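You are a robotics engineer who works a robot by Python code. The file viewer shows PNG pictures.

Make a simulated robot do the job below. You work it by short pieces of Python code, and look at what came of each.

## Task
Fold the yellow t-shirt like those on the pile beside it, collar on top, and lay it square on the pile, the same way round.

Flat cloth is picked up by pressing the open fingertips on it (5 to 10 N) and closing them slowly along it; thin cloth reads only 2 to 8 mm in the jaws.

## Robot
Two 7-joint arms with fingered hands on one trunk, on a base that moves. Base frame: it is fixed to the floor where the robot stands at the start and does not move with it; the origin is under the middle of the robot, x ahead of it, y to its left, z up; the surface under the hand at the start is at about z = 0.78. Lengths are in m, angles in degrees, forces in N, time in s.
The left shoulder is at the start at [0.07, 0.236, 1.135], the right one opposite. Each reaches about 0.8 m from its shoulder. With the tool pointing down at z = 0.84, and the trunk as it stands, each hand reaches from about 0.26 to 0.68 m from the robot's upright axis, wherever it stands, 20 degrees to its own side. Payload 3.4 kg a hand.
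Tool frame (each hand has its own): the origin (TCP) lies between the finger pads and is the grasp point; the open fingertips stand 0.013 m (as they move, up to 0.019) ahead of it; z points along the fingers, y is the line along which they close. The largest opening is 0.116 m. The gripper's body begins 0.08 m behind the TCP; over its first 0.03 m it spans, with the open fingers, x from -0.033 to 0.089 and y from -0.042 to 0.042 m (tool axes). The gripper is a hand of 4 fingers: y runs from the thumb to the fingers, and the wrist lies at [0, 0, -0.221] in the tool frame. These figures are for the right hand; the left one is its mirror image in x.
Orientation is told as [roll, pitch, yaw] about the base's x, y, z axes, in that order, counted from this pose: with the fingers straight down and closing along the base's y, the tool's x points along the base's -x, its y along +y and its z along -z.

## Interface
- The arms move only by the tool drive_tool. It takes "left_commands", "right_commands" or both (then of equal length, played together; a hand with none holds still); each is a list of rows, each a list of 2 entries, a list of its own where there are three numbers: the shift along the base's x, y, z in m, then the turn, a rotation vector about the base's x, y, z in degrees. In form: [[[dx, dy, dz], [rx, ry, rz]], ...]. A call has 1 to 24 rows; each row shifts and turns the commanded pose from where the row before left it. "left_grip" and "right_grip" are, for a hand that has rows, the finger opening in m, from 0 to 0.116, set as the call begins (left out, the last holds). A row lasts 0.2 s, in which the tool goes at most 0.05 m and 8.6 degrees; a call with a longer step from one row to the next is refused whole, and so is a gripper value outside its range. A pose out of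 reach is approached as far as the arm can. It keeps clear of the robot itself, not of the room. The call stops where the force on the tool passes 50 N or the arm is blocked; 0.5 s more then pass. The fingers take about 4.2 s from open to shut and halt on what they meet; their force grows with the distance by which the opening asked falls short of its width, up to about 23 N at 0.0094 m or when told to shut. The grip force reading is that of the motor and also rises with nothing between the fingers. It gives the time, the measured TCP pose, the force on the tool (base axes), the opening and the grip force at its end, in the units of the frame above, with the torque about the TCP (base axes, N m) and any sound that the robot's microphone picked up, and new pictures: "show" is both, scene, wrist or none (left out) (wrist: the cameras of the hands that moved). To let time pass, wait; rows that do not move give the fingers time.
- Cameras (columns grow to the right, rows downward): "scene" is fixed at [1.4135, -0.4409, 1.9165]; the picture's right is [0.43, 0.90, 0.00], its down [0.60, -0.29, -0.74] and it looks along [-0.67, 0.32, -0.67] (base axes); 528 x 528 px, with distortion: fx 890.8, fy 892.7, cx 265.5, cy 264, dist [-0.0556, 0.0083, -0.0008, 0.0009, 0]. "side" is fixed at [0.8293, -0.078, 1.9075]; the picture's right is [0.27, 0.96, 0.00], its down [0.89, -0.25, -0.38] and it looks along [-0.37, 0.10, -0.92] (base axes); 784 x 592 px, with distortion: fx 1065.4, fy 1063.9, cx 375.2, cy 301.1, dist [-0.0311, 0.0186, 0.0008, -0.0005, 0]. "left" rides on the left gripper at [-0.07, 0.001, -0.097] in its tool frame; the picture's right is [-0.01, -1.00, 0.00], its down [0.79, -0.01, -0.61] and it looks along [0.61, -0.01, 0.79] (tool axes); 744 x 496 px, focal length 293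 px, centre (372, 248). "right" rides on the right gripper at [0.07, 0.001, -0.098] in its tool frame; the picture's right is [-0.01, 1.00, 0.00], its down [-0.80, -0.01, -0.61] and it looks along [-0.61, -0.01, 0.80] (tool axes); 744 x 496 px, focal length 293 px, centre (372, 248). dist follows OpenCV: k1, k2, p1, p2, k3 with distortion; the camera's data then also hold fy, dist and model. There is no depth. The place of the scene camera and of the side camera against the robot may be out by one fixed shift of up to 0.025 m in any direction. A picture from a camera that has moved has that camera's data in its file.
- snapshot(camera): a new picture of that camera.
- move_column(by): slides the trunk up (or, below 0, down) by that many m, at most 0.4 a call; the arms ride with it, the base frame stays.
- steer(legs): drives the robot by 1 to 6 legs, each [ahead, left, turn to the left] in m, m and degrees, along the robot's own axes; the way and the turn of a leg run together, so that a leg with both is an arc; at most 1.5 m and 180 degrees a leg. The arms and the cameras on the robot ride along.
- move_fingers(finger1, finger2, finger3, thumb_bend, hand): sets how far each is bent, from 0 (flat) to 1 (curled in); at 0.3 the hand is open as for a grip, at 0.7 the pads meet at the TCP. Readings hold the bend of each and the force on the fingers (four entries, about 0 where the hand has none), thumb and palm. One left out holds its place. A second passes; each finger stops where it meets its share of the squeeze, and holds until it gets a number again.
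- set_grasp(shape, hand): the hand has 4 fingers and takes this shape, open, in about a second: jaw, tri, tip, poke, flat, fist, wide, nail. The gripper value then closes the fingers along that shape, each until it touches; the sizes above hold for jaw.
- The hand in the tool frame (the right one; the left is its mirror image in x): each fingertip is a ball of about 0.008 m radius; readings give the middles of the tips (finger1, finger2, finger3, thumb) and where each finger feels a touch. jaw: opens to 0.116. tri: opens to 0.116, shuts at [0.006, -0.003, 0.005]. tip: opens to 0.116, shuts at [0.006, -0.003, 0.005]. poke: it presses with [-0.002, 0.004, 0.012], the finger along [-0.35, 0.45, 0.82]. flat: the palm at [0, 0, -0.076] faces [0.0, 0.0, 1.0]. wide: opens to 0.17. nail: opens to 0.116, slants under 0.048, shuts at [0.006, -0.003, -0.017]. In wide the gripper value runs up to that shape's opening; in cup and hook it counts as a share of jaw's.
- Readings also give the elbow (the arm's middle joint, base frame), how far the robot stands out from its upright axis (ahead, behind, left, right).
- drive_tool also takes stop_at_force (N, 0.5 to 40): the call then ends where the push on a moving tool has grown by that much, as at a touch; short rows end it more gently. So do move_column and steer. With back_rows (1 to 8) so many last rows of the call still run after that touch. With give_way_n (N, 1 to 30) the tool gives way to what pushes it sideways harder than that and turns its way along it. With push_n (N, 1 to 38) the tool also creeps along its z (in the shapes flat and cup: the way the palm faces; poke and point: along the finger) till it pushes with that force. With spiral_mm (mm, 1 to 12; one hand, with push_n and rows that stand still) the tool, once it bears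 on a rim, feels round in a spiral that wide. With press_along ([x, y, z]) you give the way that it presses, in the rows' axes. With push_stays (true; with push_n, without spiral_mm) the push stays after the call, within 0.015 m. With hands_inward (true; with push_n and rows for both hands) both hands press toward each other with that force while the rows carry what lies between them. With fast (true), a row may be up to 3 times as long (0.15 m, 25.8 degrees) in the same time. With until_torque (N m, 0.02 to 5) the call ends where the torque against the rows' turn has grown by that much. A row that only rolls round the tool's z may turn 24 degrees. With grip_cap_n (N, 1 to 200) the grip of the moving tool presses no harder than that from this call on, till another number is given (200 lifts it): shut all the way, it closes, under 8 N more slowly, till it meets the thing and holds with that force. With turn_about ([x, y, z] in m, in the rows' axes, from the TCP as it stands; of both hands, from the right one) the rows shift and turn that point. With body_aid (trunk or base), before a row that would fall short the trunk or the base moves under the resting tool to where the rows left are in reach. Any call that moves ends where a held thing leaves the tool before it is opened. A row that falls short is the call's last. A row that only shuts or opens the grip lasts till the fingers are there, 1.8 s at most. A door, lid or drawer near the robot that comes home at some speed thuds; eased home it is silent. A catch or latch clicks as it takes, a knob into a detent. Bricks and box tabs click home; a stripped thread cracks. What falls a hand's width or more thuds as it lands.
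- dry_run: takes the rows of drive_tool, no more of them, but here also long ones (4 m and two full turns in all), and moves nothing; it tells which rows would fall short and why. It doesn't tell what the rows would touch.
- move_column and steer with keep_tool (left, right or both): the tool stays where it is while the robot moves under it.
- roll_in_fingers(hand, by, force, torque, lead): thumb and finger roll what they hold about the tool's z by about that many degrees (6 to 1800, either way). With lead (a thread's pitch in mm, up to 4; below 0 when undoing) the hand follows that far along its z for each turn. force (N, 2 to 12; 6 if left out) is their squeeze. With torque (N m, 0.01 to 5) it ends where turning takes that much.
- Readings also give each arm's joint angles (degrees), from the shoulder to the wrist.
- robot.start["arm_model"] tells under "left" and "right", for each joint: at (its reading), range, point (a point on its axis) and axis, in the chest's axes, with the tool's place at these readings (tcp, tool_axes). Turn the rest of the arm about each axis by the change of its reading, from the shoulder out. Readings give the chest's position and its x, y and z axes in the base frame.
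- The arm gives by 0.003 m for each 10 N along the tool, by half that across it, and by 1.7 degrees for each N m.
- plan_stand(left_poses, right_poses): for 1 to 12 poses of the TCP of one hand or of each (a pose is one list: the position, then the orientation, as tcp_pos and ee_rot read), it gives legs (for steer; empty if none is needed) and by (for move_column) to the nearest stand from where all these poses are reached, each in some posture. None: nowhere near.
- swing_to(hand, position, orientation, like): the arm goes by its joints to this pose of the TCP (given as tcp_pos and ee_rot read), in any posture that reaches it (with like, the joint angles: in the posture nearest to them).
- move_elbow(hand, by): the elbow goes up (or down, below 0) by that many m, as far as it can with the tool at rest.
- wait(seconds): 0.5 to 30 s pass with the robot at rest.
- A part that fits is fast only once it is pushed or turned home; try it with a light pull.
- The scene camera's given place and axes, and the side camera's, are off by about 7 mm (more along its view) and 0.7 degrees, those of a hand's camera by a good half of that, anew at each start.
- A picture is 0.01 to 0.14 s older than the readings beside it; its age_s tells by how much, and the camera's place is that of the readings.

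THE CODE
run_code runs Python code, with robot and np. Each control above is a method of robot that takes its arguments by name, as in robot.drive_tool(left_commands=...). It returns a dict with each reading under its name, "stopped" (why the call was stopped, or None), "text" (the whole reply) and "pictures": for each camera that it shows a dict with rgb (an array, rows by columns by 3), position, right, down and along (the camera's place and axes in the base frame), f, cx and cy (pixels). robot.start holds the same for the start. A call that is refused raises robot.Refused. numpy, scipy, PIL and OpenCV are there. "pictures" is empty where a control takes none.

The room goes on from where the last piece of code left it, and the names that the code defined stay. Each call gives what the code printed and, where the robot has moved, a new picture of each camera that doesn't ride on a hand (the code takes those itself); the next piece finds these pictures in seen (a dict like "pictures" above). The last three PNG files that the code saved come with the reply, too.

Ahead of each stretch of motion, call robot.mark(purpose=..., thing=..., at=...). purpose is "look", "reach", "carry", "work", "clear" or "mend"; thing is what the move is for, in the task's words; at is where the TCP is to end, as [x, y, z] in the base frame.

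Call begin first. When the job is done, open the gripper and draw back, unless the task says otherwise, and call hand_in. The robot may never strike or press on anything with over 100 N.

Request:
begin()

```text
The code runs in /workdir/runs/start0.
time_s: 0.0
left_tcp_pos: [0.3687, 0.1828, 1.1106]
left_ee_rot: [0.0, 0.1, 0.0]
left_ft_force: [0.0, 0.0, 0.0]
left_moment: [0.0, 0.0, 0.0]
left_opening: 0.1158
left_finger_force: 0.1
left_shape: jaw
left_bend: [0.3, 0.3, 0.3, 0.3]
left_finger forces: [0.0, 0.0, 0.0, 0.1, 0.0, 0.1]
left_fingertips: [[-0.0194, 0.066, 0.0049], [0.019, 0.0657, 0.0045], [0.019, -0.0663, 0.0049], [-0.0191, -0.0662, 0.0046]]
left_joint angles: [138.5, 51.5, -106.7, 114.8, -54.2, 98.2, -28.5]
left_elbow: [0.203, 0.433, 1.273]
right_tcp_pos: [0.4481, -0.0994, 1.0585]
right_ee_rot: [0.0, 0.0, 0.0]
right_ft_force: [0.0, 0.0, 0.0]
right_moment: [0.0, 0.0, 0.0]
right_opening: 0.1158
right_finger_force: 0.0
right_shape: jaw
right_bend: [0.3, 0.3, 0.3, 0.3]
right_finger forces: [0.0, 0.0, 0.1, 0.0, 0.1, 0.0]
right_fingertips: [[0.0188, 0.0661, 0.0051], [-0.0188, 0.0658, 0.0052], [-0.0193, -0.0662, 0.0052], [0.0187, -0.0655, 0.0047]]
right_joint angles: [135.6, 27.3, -119.8, 97.3, -51.2, 81.7, 146.3]
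right_elbow: [0.258, -0.339, 1.307]
trunk travel left (down, up): [-0.642, 0.298]
robot x, y, heading: [0.0005, -0.0012, -0.2]
stands out: [0.5, 0.26, 0.5, 0.41]
chest position: [0.0028, 0.0005, 1.1351]
chest axes: [[1.0, 0.0, -0.0025], [0.0, 1.0, -0.0004], [0.0025, 0.0004, 1.0]]
at 0 s; pictures: scene, side
```

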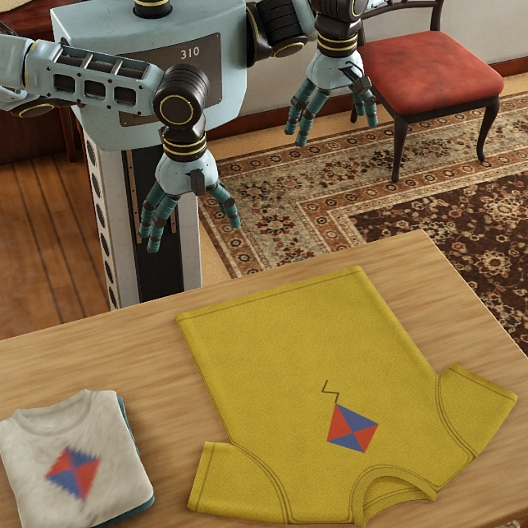

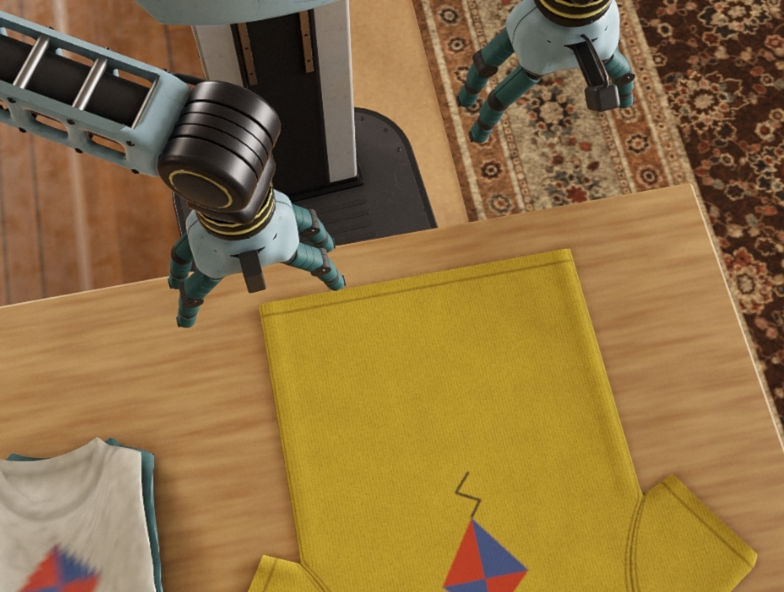

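```python
import numpy as np, cv2
from PIL import Image
print(robot.start.keys())
P=robot.start['pictures']
for k,v in P.items():
    print(k,{a:(b if a!='rgb' else b.shape) for a,b in v.items()})
print(robot.start['arm_model'])
for k in ['scene','side']:
    im=Image.fromarray(P[k]['rgb']); im.resize((im.width*2,im.height*2),Image.LANCZOS).save(f'{k}_0.png')
```

```text
dict_keys(['stopped', 'text', 'time_s', 'left_tcp_pos', 'left_ee_rot', 'left_ft_force', 'left_moment', 'left_opening', 'left_finger_force', 'left_shape', 'left_bend', 'left_finger forces', 'left_fingertips', 'left_joint angles', 'left_elbow', 'right_tcp_pos', 'right_ee_rot', 'right_ft_force', 'right_moment', 'right_opening', 'right_finger_force', 'right_shape', 'right_bend', 'right_finger forces', 'right_fingertips', 'right_joint angles', 'right_elbow', 'trunk travel left (down, up)', 'robot x, y, heading', 'stands out', 'chest position', 'chest axes', 'pictures', 'arm_model'])
scene {'position': array([ 1.4135, -0.4409,  1.9165]), 'right': array([0.434 , 0.9009, 0.    ]), 'down': array([ 0.6017, -0.2898, -0.7443]), 'along': array([-0.6706,  0.323 , -0.6678]), 'f': 890.8, 'cx': 265.5, 'cy': 264.0, 'fy': 892.7, 'dist': array([-0.0556,  0.0083, -0.0008,  0.0009,  0.    ]), 'model': 'radial', 'age_s': 0.086, 'rgb': (528, 528, 3)}
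right {'position': array([ 0.3777, -0.0985,  1.1571]), 'right': array([ 1.04e-02,  1.00e+00, -6.00e-04]), 'down': array([ 0.7947, -0.0079,  0.6069]), 'along': array([ 0.6069, -0.0068, -0.7948]), 'f': 292.9, 'cx': 372.0, 'cy': 248.0, 'age_s': 0.09, 'rgb': (496, 744, 3)}
left {'position': array([0.4387, 0.1835, 1.2079]), 'right': array([ 8.4e-03, -1.0e+00,  8.0e-04]), 'down': array([-0.7939, -0.0061,  0.608 ]), 'along': array([-0.608 , -0.0057, -0.794 ]), 'f': 292.9, 'cx': 372.0, 'cy': 248.0, 'age_s': 0.07, 'rgb': (496, 744, 3)}
side {'position': array([ 0.8293, -0.078 ,  1.9075]), 'right': array([0.2715, 0.9624, 0.    ]), 'down': array([ 0.8884, -0.2506, -0.3847]), 'along': array([-0.3703,  0.1044, -0.923 ]), 'f': 1065.4, 'cx': 375.2, 'cy': 301.1, 'fy': 1063.9, 'dist': array([-0.0311,  0.0186,  0.0008, -0.0005,  0.    ]), 'model': 'radial', 'age_s': 0.091, 'rgb': (592, 784, 3)}
{'left': {'at': [138.52, 51.54, -106.65, 114.83, -54.18, 98.15, -28.52], 'range': [[-66.0, 170.0], [-23.0, 147.0], [-147.0, 147.0], [2.0, 144.0], [-164.0, 164.0], [-115.0, 115.0], [-172.0, 172.0]], 'point': [[0.0672, 0.1687, 0.0003], [0.0672, 0.2356, 0.0004], [0.1009, 0.2999, 0.0387], [0.1999, 0.4327, 0.1389], [0.265, 0.3614, 0.1694], [0.3625, 0.1819, 0.1989], [0.3627, 0.1819, 0.1439]], 'axis': [[0.0, -1.0, -0.0004], [-0.7509, -0.0003, 0.6605], [-0.4107, -0.7829, -0.4673], [0.5712, 0.1785, -0.8012], [-0.4725, 0.8697, -0.143], [0.8785, 0.4777, 0.0023], [-0.0027, 0.0, 1.0]], 'slides': [False, False, False, False, False, False, False], 'tcp': [0.3631, 0.1819, -0.0225], 'tool_axes': [[-1.0, -0.0002, -0.0027], [-0.0002, 1.0, 0.0], [0.0027, 0.0, -1.0]]}, 'right': {'at': [135.55, 27.3, -119.79, 97.28, -51.2, 81.7, 146.32], 'range': [[-66.0, 170.0], [-23.0, 147.0], [-147.0, 147.0], [2.0, 144.0], [-164.0, 164.0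], [-115.0, 115.0], [-172.0, 172.0]], 'point': [[0.0672, -0.1697, 0.0002], [0.0672, -0.2366, 0.0002], [0.1181, -0.2742, 0.0523], [0.2551, -0.3399, 0.1723], [0.3284, -0.2702, 0.1763], [0.4419, -0.1004, 0.1471], [0.4421, -0.1003, 0.0921]], 'axis': [[0.0, -1.0, -0.0004], [0.7157, 0.0003, -0.6984], [0.6207, -0.4588, 0.6358], [-0.462, 0.4412, 0.7694], [0.5498, 0.8232, -0.1419], [-0.8318, 0.555, -0.0034], [0.0042, 0.0002, -1.0]], 'slides': [False, False, False, False, False, False, False], 'tcp': [0.4428, -0.1003, -0.0744], 'tool_axes': [[-1.0, 0.0006, -0.0042], [0.0006, 1.0, 0.0002], [0.0042, 0.0002, -1.0]]}}
at 0 s; pictures: scene_0.png, side_0.png
```

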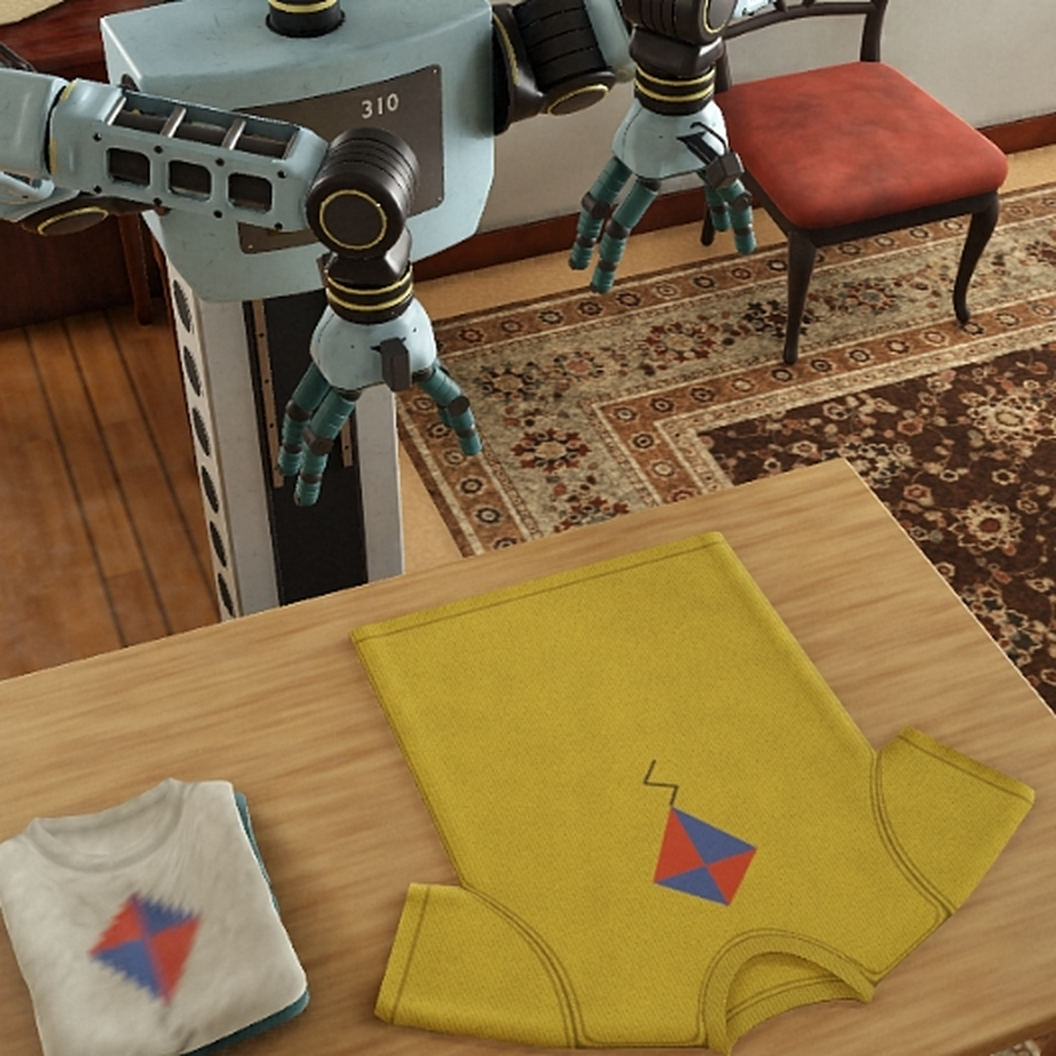

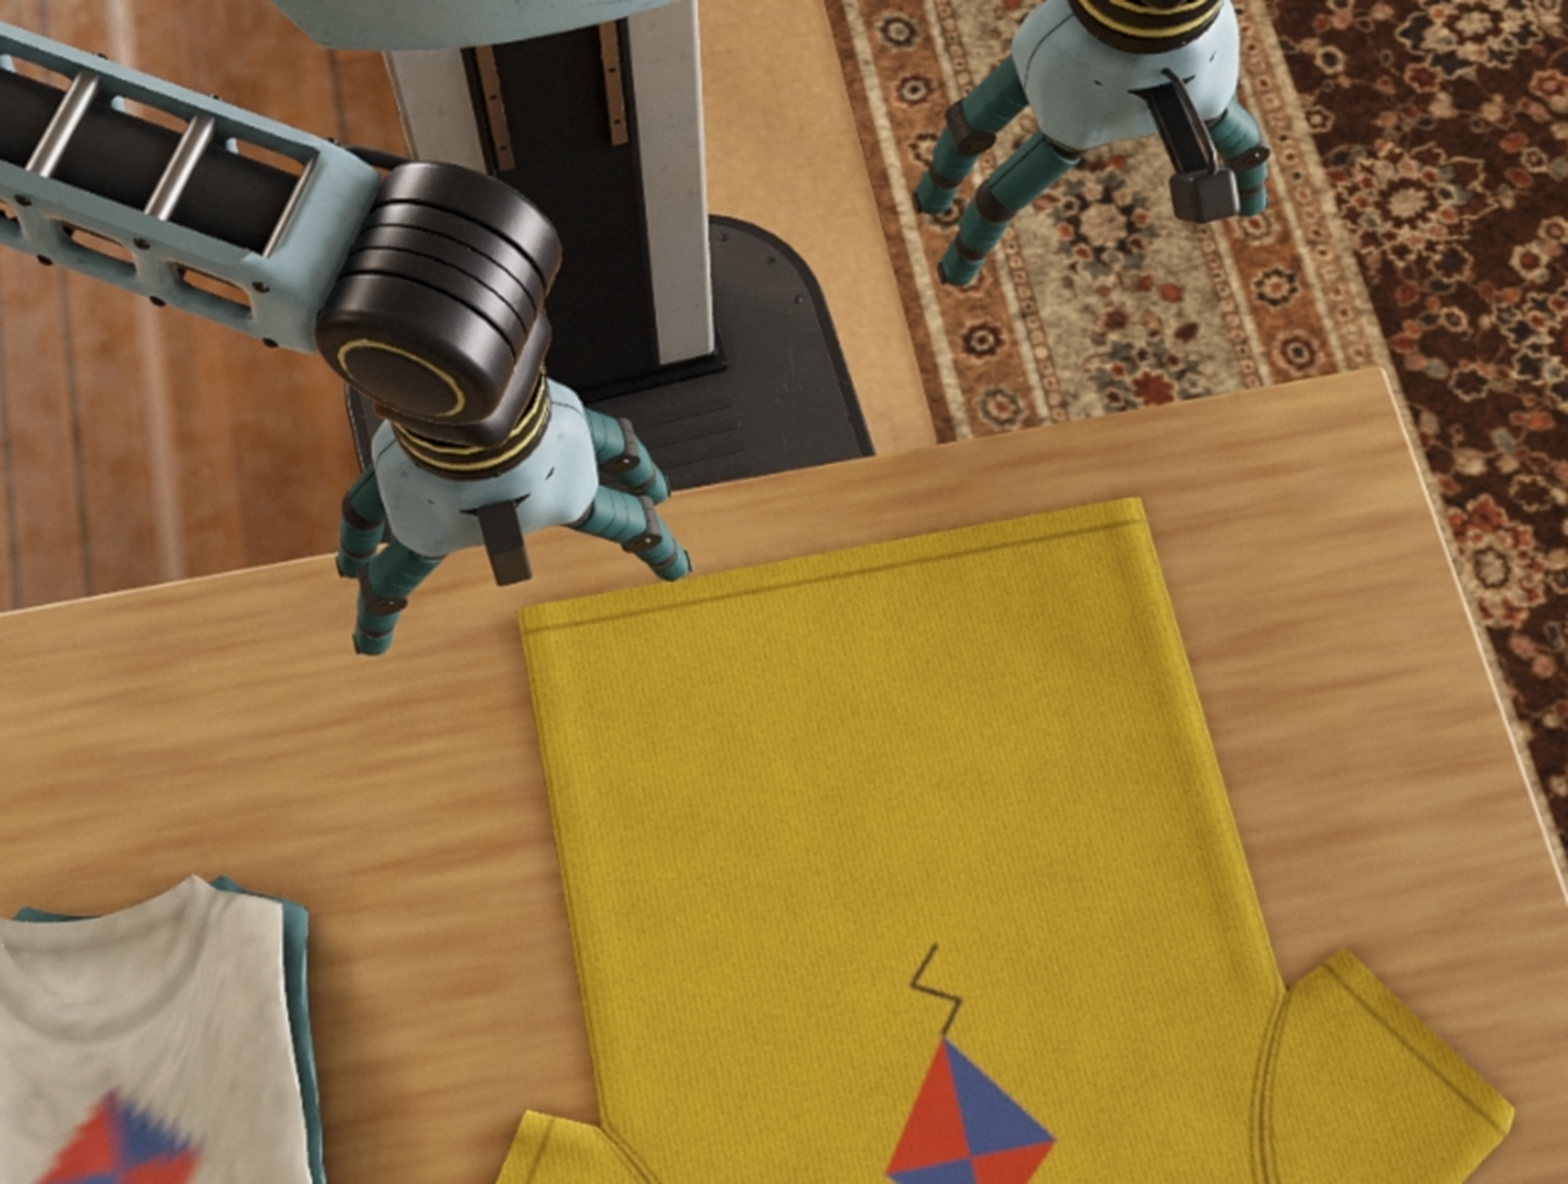

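```python
def Kof(c):
    return np.array([[c['f'],0,c['cx']],[0,c.get('fy',c['f']),c['cy']],[0,0,1.]]), np.array(c.get('dist',np.zeros(5)),float)
def Rof(c):
    return np.array([c['right'],c['down'],c['along']],float)
def proj(c,pts):
    pts=np.asarray(pts,float).reshape(-1,3)
    K,d=Kof(c); q=(pts-c['position'])@Rof(c).T
    x=q[:,0]/q[:,2]; y=q[:,1]/q[:,2]; r2=x*x+y*y
    rad=1+d[0]*r2+d[1]*r2**2+d[4]*r2**3
    xd=x*rad+2*d[2]*x*y+d[3]*(r2+2*x*x); yd=y*rad+d[2]*(r2+2*y*y)+2*d[3]*x*y
    uv=np.stack([K[0,0]*xd+K[0,2],K[1,1]*yd+K[1,2]],1)
    uv[q[:,2]<=0.01]=-1e4
    return uv
def ray(c,uv):
    K,d=Kof(c)
    n=cv2.undistortPoints(np.array(uv,float).reshape(-1,1,2),K,d).reshape(-1,2)
    v=np.c_[n,np.ones(len(n))]@Rof(c)
    return v/np.linalg.norm(v,axis=1,keepdims=True)
def back(c,uv,z=0.78):
    v=ray(c,uv); t=(z-c['position'][2])/v[:,2]
    return c['position']+v*t[:,None]
def tri(c1,u1,c2,u2):
    a=ray(c1,[u1])[0]; b=ray(c2,[u2])[0]
    A=np.stack([a,-b],1); t=np.linalg.lstsq(A,c2['position']-c1['position'],rcond=None)[0]
    p=c1['position']+a*t[0]; q=c2['position']+b*t[1]
    return (p+q)/2,np.linalg.norm(p-q)
def ortho(c,z=0.78,xr=(0.25,1.0),yr=(-0.65,0.55),s=1000,grid=True):
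    # x up (away from robot), y left
    H=int((xr[1]-xr[0])*s); W=int((yr[1]-yr[0])*s)
    X=xr[1]-(np.arange(H)+.5)/s; Y=yr[1]-(np.arange(W)+.5)/s
    XX,YY=np.meshgrid(X,Y,indexing='ij')
    uv=proj(c,np.stack([XX.ravel(),YY.ravel(),np.full(XX.size,z)],1)).astype(np.float32)
    im=cv2.remap(np.ascontiguousarray(c['rgb']),uv[:,0].reshape(H,W),uv[:,1].reshape(H,W),cv2.INTER_CUBIC)
    if grid:
        ov=im.copy()
        for x in np.arange(np.ceil(xr[0]*20)/20,xr[1],0.05):
            r=int((xr[1]-x)*s); cv2.line(ov,(0,r),(W,r),(255,255,255),1)
        for y in np.arange(np.ceil(yr[0]*20)/20,yr[1],0.05):
            r=int((yr[1]-y)*s); cv2.line(ov,(r,0),(r,H),(255,255,255),1)
        im=cv2.addWeighted(ov,.3,im,.7,0)
        for x in np.arange(np.ceil(xr[0]*20)/20,xr[1],0.05):
            r=int((xr[1]-x)*s); cv2.putText(im,f'{x:.2f}',(2,r-2),0,.4,(0,255,255),1)
        for y in np.arange(np.ceil(yr[0]*20)/20,yr[1],0.05):
            r=int((yr[1]-y)*s); cv2.putText(im,f'{y:.2f}',(r-16,12),0,.38,(0,255,255),1)
    return im
def save(im,n): Image.fromarray(im).save(n)
S0=P['scene'];D0=P['side']
pairs={'hemR':((351/2,634/2),(519/2,607/2)),'hemL':((719/2,532/2),(1140/2,497/2)),'pitR':((463/2,885/2),(602/2,1126/2)),'pitL':((877/2,752/2),(1286/2,989/2)),
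'slvL_lo':((911/2,727/2),(1344/2,950/2)),'slvL_hi':((1034/2,792/2),(1515/2,1110/2)),'slvR_lo':((410/2,883/2),(526/2,1110/2)),'kite':((672/2,806/2),(945/2,1039/2)),'tail':((654/2,761/2),(935/2,944/2)),
'tablecorner':((846/2,458/2),(1383/2,367/2)),'pile_neckL':((170/2,778/2),(195/2,875/2)),'pile_shL':((231/2,783/2),(283/2,904/2)),'pile_kite':((135/2,893/2),(113/2,1092/2)),'teal':((245/2,795/2),(307/2,908/2))}
for k,(a,b) in pairs.items():
    p,e=tri(S0,a,D0,b); print(k,p.round(4),round(e,4),back(S0,[a])[0].round(3),back(D0,[b])[0].round(3))
save(ortho(S0),'o1.png'); save(ortho(D0),'o2.png')
save(np.vstack([P['left']['rgb'],P['right']['rgb']]),'w.png')
```

```text
hemR [ 0.3363 -0.0886  0.778 ] 0.0231 [ 0.33  -0.098  0.78 ] [ 0.344 -0.079  0.78 ]
hemL [0.3743 0.2708 0.7947] 0.0267 [0.355 0.268 0.78 ] [0.375 0.288 0.78 ]
pitR [ 0.6366 -0.1139  0.7875] 0.0208 [ 0.625 -0.12   0.78 ] [ 0.641 -0.105  0.78 ]
pitL [0.6677 0.2486 0.7978] 0.0224 [0.652 0.249 0.78 ] [0.67  0.264 0.78 ]
slvL_lo [0.6579 0.2867 0.8   ] 0.0187 [0.641 0.29  0.78 ] [0.659 0.302 0.78 ]
slvL_hi [0.7595 0.3391 0.799 ] 0.022 [0.745 0.341 0.78 ] [0.763 0.357 0.78 ]
slvR_lo [ 0.6178 -0.1502  0.7879] 0.0217 [ 0.606 -0.157  0.78 ] [ 0.622 -0.141  0.78 ]
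kite [0.6429 0.0686 0.795 ] 0.0225 [0.627 0.065 0.78 ] [0.646 0.081 0.78 ]
tail [0.5928 0.0795 0.7919] 0.0222 [0.579 0.075 0.78 ] [0.596 0.091 0.78 ]
tablecorner [0.3343 0.4386 0.7962] 0.0261 [0.315 0.438 0.78 ] [0.332 0.459 0.78 ]
pile_neckL [ 0.4526 -0.2903  0.8064] 0.0216 [ 0.421 -0.295  0.78 ] [ 0.45  -0.286  0.78 ]
pile_shL [ 0.4821 -0.2477  0.8105] 0.0221 [ 0.448 -0.251  0.78 ] [ 0.479 -0.242  0.78 ]
pile_kite [ 0.5569 -0.3493  0.8146] 0.0214 [ 0.522 -0.355  0.78 ] [ 0.554 -0.348  0.78 ]
teal [ 0.4818 -0.2383  0.7905] 0.0215 [ 0.465 -0.245  0.78 ] [ 0.485 -0.23   0.78 ]
at 0 s; pictures: o1.png, o2.png, w.png
```

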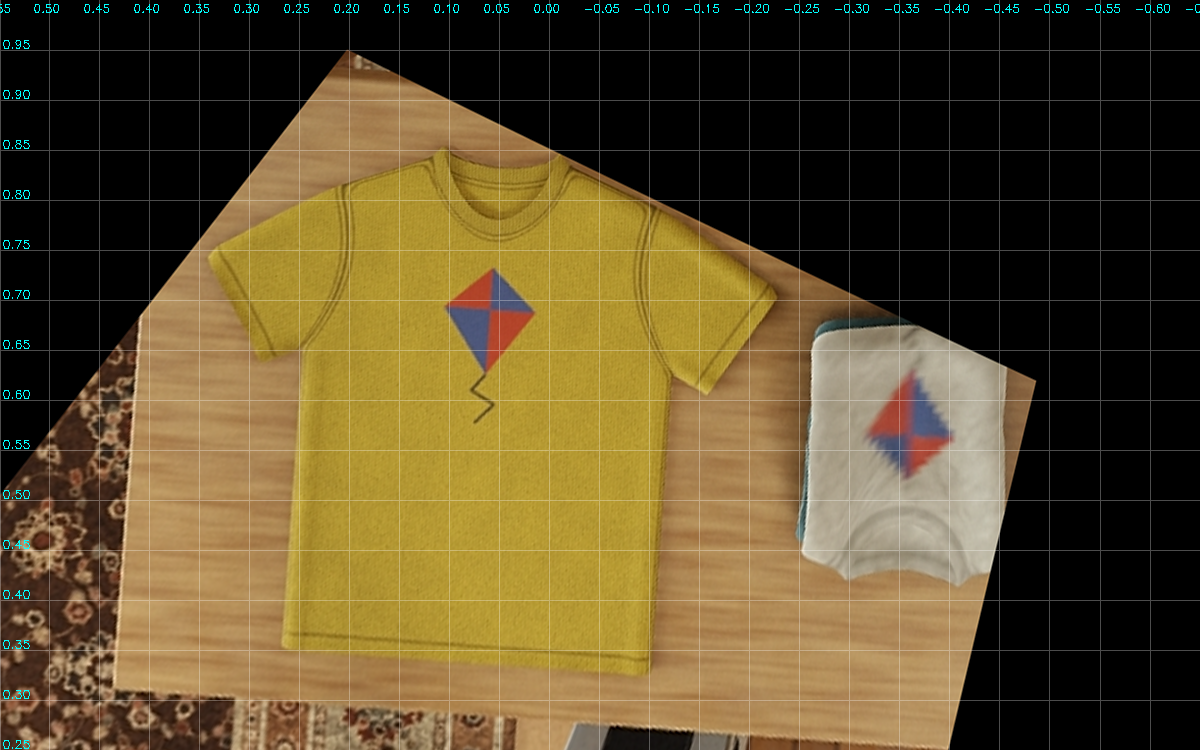

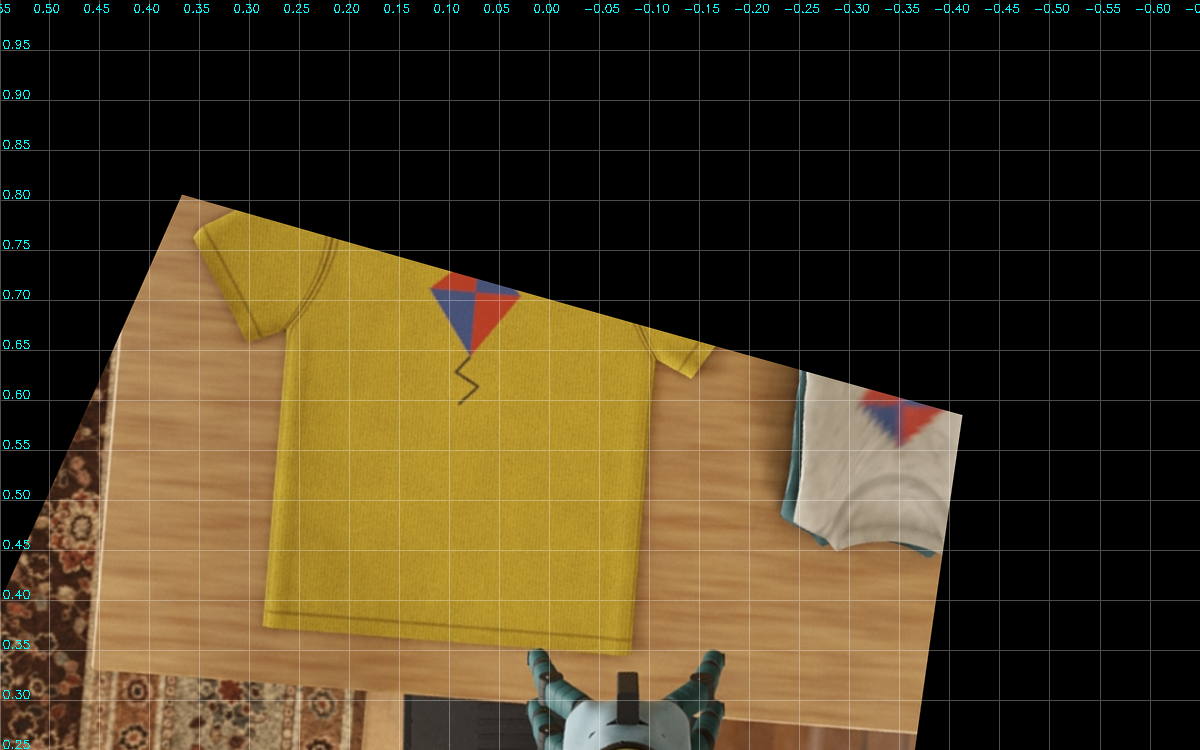

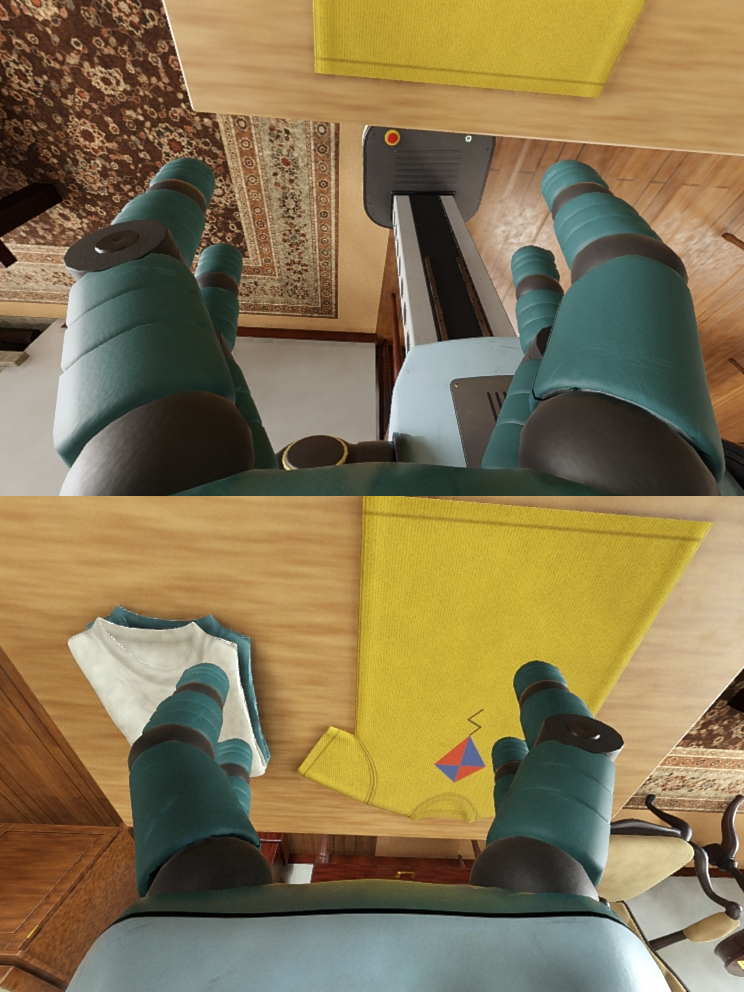

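```python
R0=P['right'];L0=P['left']
save(ortho(R0,xr=(0.25,1.05),yr=(-0.75,0.55)),'o1.png'); save(ortho(L0,xr=(0.2,0.6)),'o2.png')
a=Image.fromarray(R0['rgb'][80:300,40:300]).resize((1040,880),Image.LANCZOS)
b=Image.fromarray(S0['rgb'][370:528,0:180]).resize((1002,880),Image.LANCZOS)
save(np.hstack([np.array(a),np.array(b)]),'w.png')
```

```text
at 0 s; pictures: o1.png, o2.png
```

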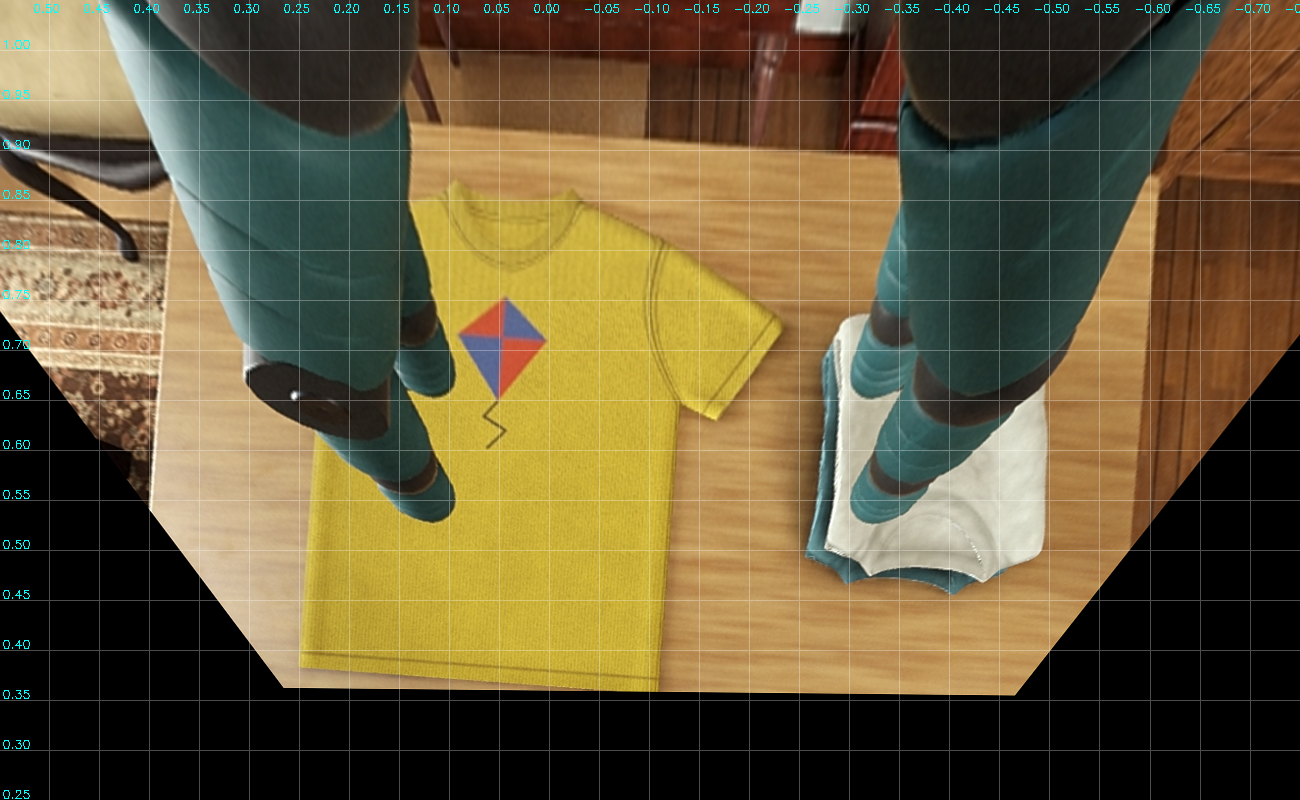

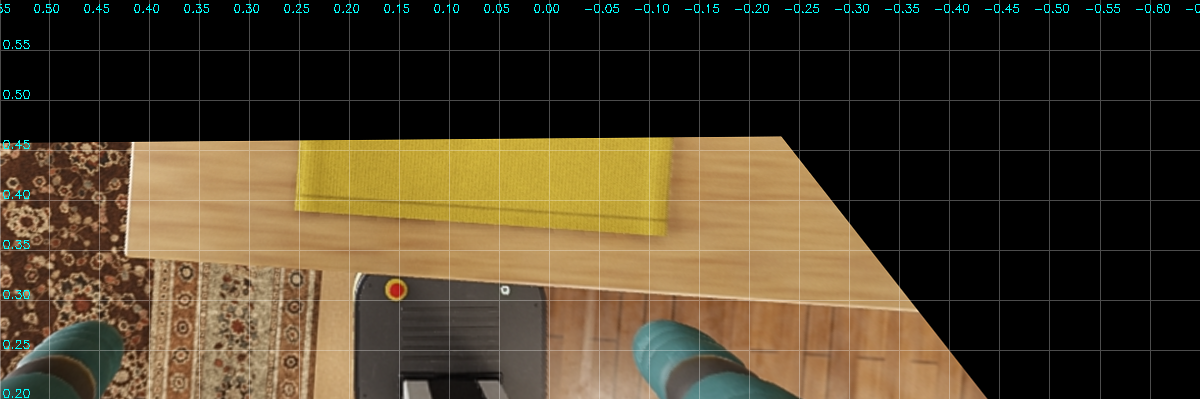

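```python
def zoom(c,x0,y0,x1,y1,s=4,pts=None,step=20):
    rgb=c['rgb'] if isinstance(c,dict) else c
    im=cv2.resize(np.ascontiguousarray(rgb[y0:y1,x0:x1]),None,fx=s,fy=s,interpolation=cv2.INTER_CUBIC)
    for x in range((x0//step+1)*step,x1,step):
        X=int((x-x0+.5)*s); cv2.line(im,(X,0),(X,8),(0,255,255),1); cv2.putText(im,str(x),(X-12,20),0,.4,(0,255,255),1)
    for y in range((y0//step+1)*step,y1,step):
        Y=int((y-y0+.5)*s); cv2.line(im,(0,Y),(8,Y),(0,255,255),1); cv2.putText(im,str(y),(10,Y+4),0,.4,(0,255,255),1)
    if pts is not None:
        for p in pts:
            cv2.drawMarker(im,(int((p[0]-x0+.5)*s),int((p[1]-y0+.5)*s)),(255,0,255),cv2.MARKER_CROSS,10,1)
    return im
save(zoom(R0,280,0,744,350,3),'a.png')
save(zoom(R0,40,80,300,350,4),'b.png')
save(zoom(S0,0,370,190,528,6),'c.png')
```

```text
at 0 s; pictures: a.png, b.png, c.png
```

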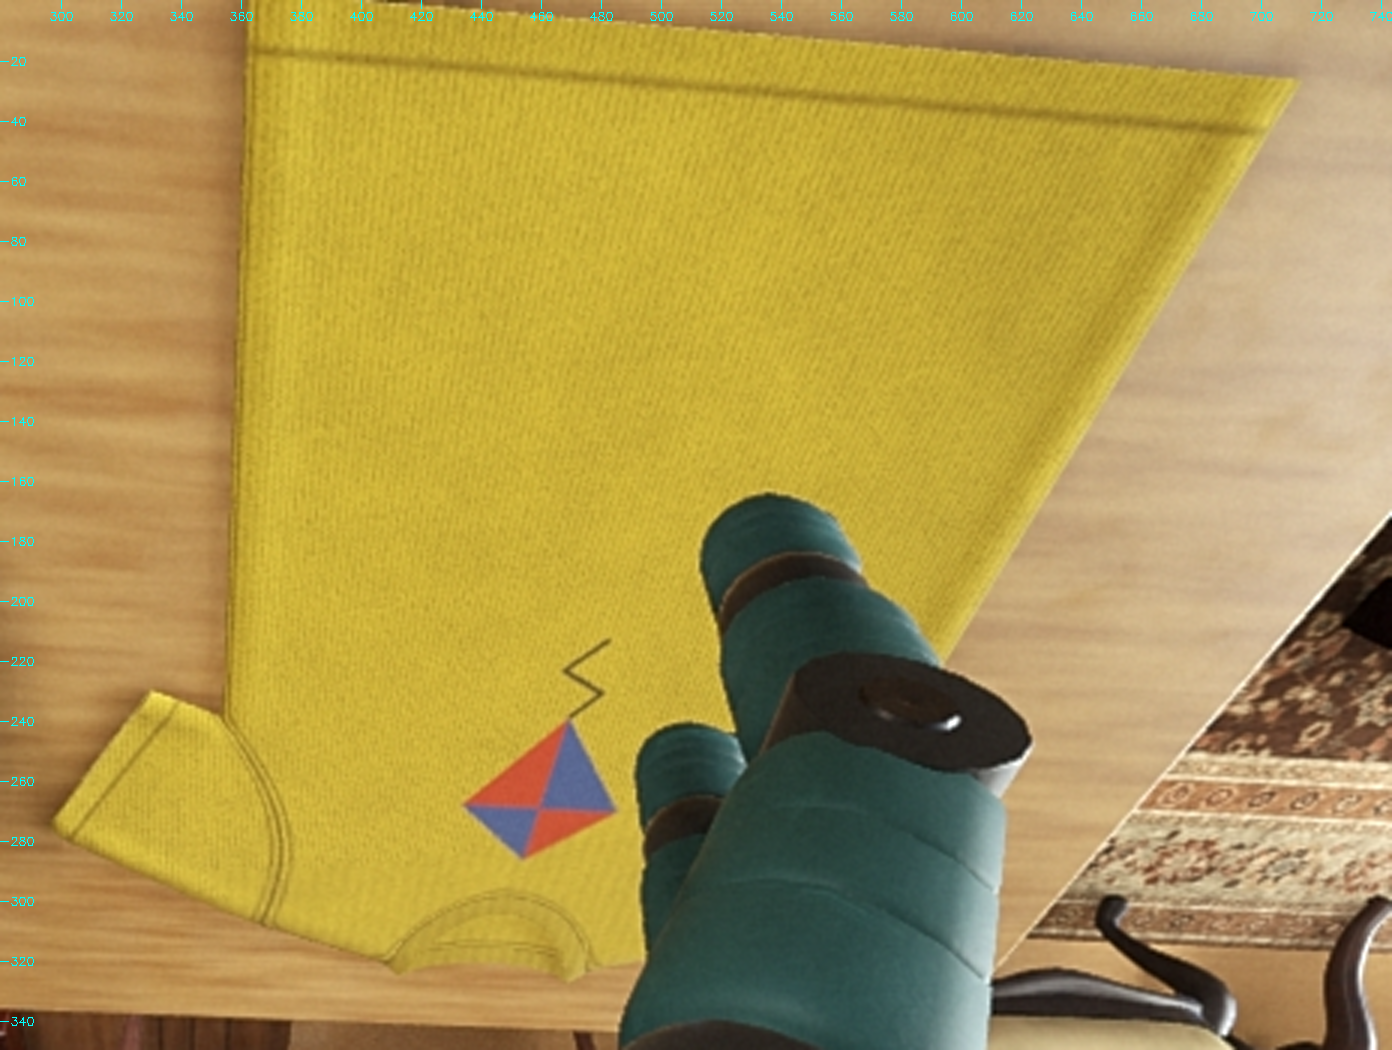

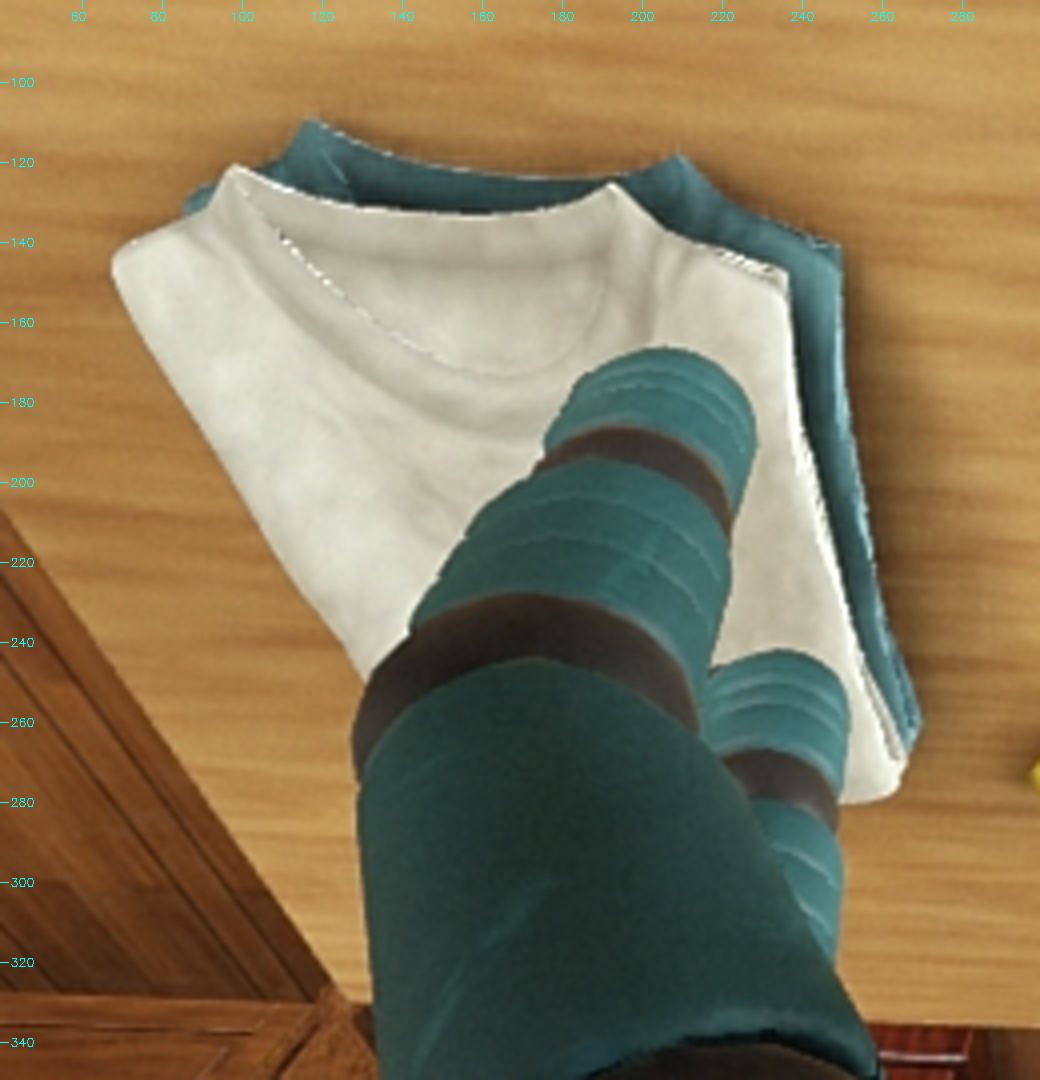

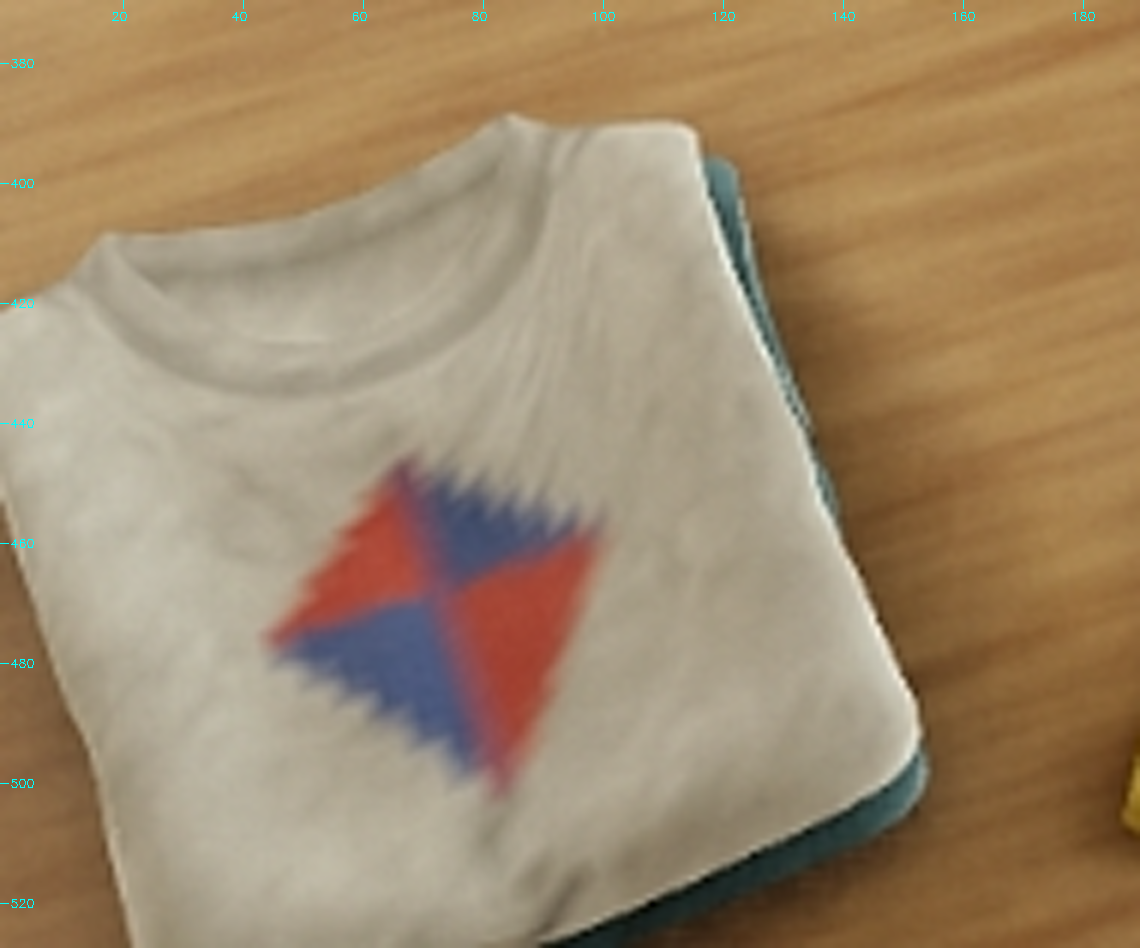

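```python
from scipy.optimize import least_squares
from scipy.spatial.transform import Rotation as Rot
h=lambda x,y:(x/2-.25,y/2-.25)
obs={
'hemR':dict(S=h(351,634),D=h(519,607),L=(601,97)),
'hemL':dict(S=h(719,532),D=h(1140,497),L=(315,72),R=(712.2,25.8)),
'pitR':dict(S=h(463,885),D=h(602,1126),R=(354.8,237.2)),
'pitL':dict(S=h(877,752),D=h(1286,989)),
'slvL_lo':dict(S=h(911,727),D=h(1344,950)),
'slvL_hi':dict(S=h(1034,792),D=h(1515,1110)),
'slvR_lo':dict(S=h(410,883),D=h(526,1110),R=(330.2,229.8)),
'slvR_hi':dict(S=h(375,1015),R=(297.2,274.2)),
'kb':dict(S=h(672,806),D=h(945,1039),R=(469.2,239.2)),
'kt':dict(S=h(727,906),R=(453.8,285.5)),
'kR':dict(S=h(654,881),D=h(887,1174),R=(433.8,267.8)),
'kL':dict(S=h(756,847),D=h(1055,1138),R=(484.8,270.2)),
'kc':dict(S=h(706,864),D=h(972,1157),R=(460.2,268.8)),
'te':dict(S=h(654,761),D=h(935,944),R=(482.8,212.8)),
'z1':dict(S=h(645,783),D=h(913,986),R=(467.8,223.2)),
'z2':dict(S=h(676,786),D=h(960,999),R=(480.2,230.2)),
'neckL':dict(S=h(871,1001),R=(469.8,326.5)),
'tc':dict(S=h(846,458),D=h(1383,367),L=(193,111)),
'p_neckL':dict(S=(84.7,388.7),D=h(195,875),R=(192.5,125.3)),
'p_neckR':dict(S=(17.2,408.5),R=(98.3,120.8)),
'p_shL':dict(S=(115,390.7),D=h(283,904),R=(236.3,147.8)),
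'p_teal':dict(S=(121.3,396.7),D=h(307,908),R=(249.5,140.8)),
}
cams0=dict(S=S0,D=D0,L=L0,R=R0)
def adj(c,p):
    c=dict(c); Rm=Rot.from_rotvec(p[3:6]).as_matrix()
    c['position']=c['position']+p[:3]
    for k in('right','down','along'): c[k]=Rm@c[k]
    return c
names=list(obs)
X0=np.array([back(S0,[obs[n]['S']])[0] for n in names])
def unpack(x):
    sh=x[24:27]
    cs={}
    for i,k in enumerate('SDLR'):
        p=x[6*i:6*i+6].copy()
        if k in'SD': p[:3]+=sh
        cs[k]=adj(cams0[k],p)
    return cs,x[27],x[28:].reshape(-1,3)
def res(x):
    cs,zt,X=unpack(x); r=[]
    for n,p in zip(names,X):
        for k,uv in obs[n].items(): r+=list((proj(cs[k],p)[0]-uv)/0.8)
        if n=='tc': r.append((p[2]-zt)/0.001)
        elif not n.startswith('p_'): r.append((p[2]-zt-0.004)/0.002)
    for i,k in enumerate('SDLR'):
        st,sr=(0.005,np.radians(.5)) if k in'SD' else (0.0025,np.radians(.28))
        r+=list(x[6*i:6*i+3]/st)+list(x[6*i+3:6*i+6]/sr)
    r+=list(x[24:27]/0.014); r.append((zt-0.78)/0.006)
    return np.array(r)
sol=least_squares(res,np.r_[np.zeros(27),0.78,X0.ravel()])
cs,zt,X=unpack(sol.x)
print('cost',sol.cost,'zt',zt,'shift',sol.x[24:27].round(4))
for i,k in enumerate('SDLR'): print(k,sol.x[6*i:6*i+3].round(4),np.degrees(sol.x[6*i+3:6*i+6]).round(2))
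for n,p in zip(names,X): print(n,p.round(4))
R_down=np.diag([-1.,1,-1])
def toolR(rpy): return Rot.from_euler('xyz',rpy,degrees=True).as_matrix()@R_down
def tips(r,hand): return np.array(r[hand+'_tcp_pos'])+np.array(r[hand+'_fingertips'])@toolR(r[hand+'_ee_rot']).T
T=np.vstack([tips(robot.start,'left'),tips(robot.start,'right')])
save(zoom(cs['S'],120,60,400,270,4,proj(cs['S'],T)),'a.png')
save(zoom(cs['D'],150,40,680,350,2,proj(cs['D'],T)),'b.png')
```

```text
cost 28.621208451793294 zt 0.7805694048221039 shift [ 0.0071 -0.0097 -0.0076]
S [ 0.0031  0.0017 -0.0015] [ 0.17 -0.28 -0.05]
D [-0.0022 -0.0029  0.0006] [-0.53 -0.18  0.47]
L [-0.0032  0.0007 -0.0056] [ 0.24  0.19 -0.43]
R [ 0.0029 -0.0004  0.0058] [ 0.17 -0.1   0.01]
hemR [ 0.3597 -0.107   0.7857]
hemL [0.3863 0.2552 0.783 ]
pitR [ 0.6508 -0.129   0.783 ]
pitL [0.678  0.2351 0.7847]
slvL_lo [0.6671 0.2731 0.7851]
slvL_hi [0.769  0.3271 0.7843]
slvR_lo [ 0.6332 -0.1654  0.7851]
slvR_hi [ 0.7289 -0.2335  0.7829]
kb [0.6549 0.054  0.7848]
kt [0.7573 0.0451 0.7846]
kR [0.7134 0.0049 0.7854]
kL [0.7192 0.0932 0.7857]
kc [0.7166 0.0496 0.7853]
te [0.6058 0.064  0.7849]
z1 [0.6241 0.0459 0.785 ]
z2 [0.6373 0.0676 0.7847]
neckL [0.8761 0.0972 0.7843]
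tc [0.3417 0.425  0.7804]
p_neckL [ 0.4716 -0.3054  0.8083]
p_neckR [ 0.4658 -0.4126  0.8072]
p_shL [ 0.4985 -0.263   0.8083]
p_teal [ 0.4972 -0.2542  0.7866]
at 0 s; pictures: a.png, b.png
```

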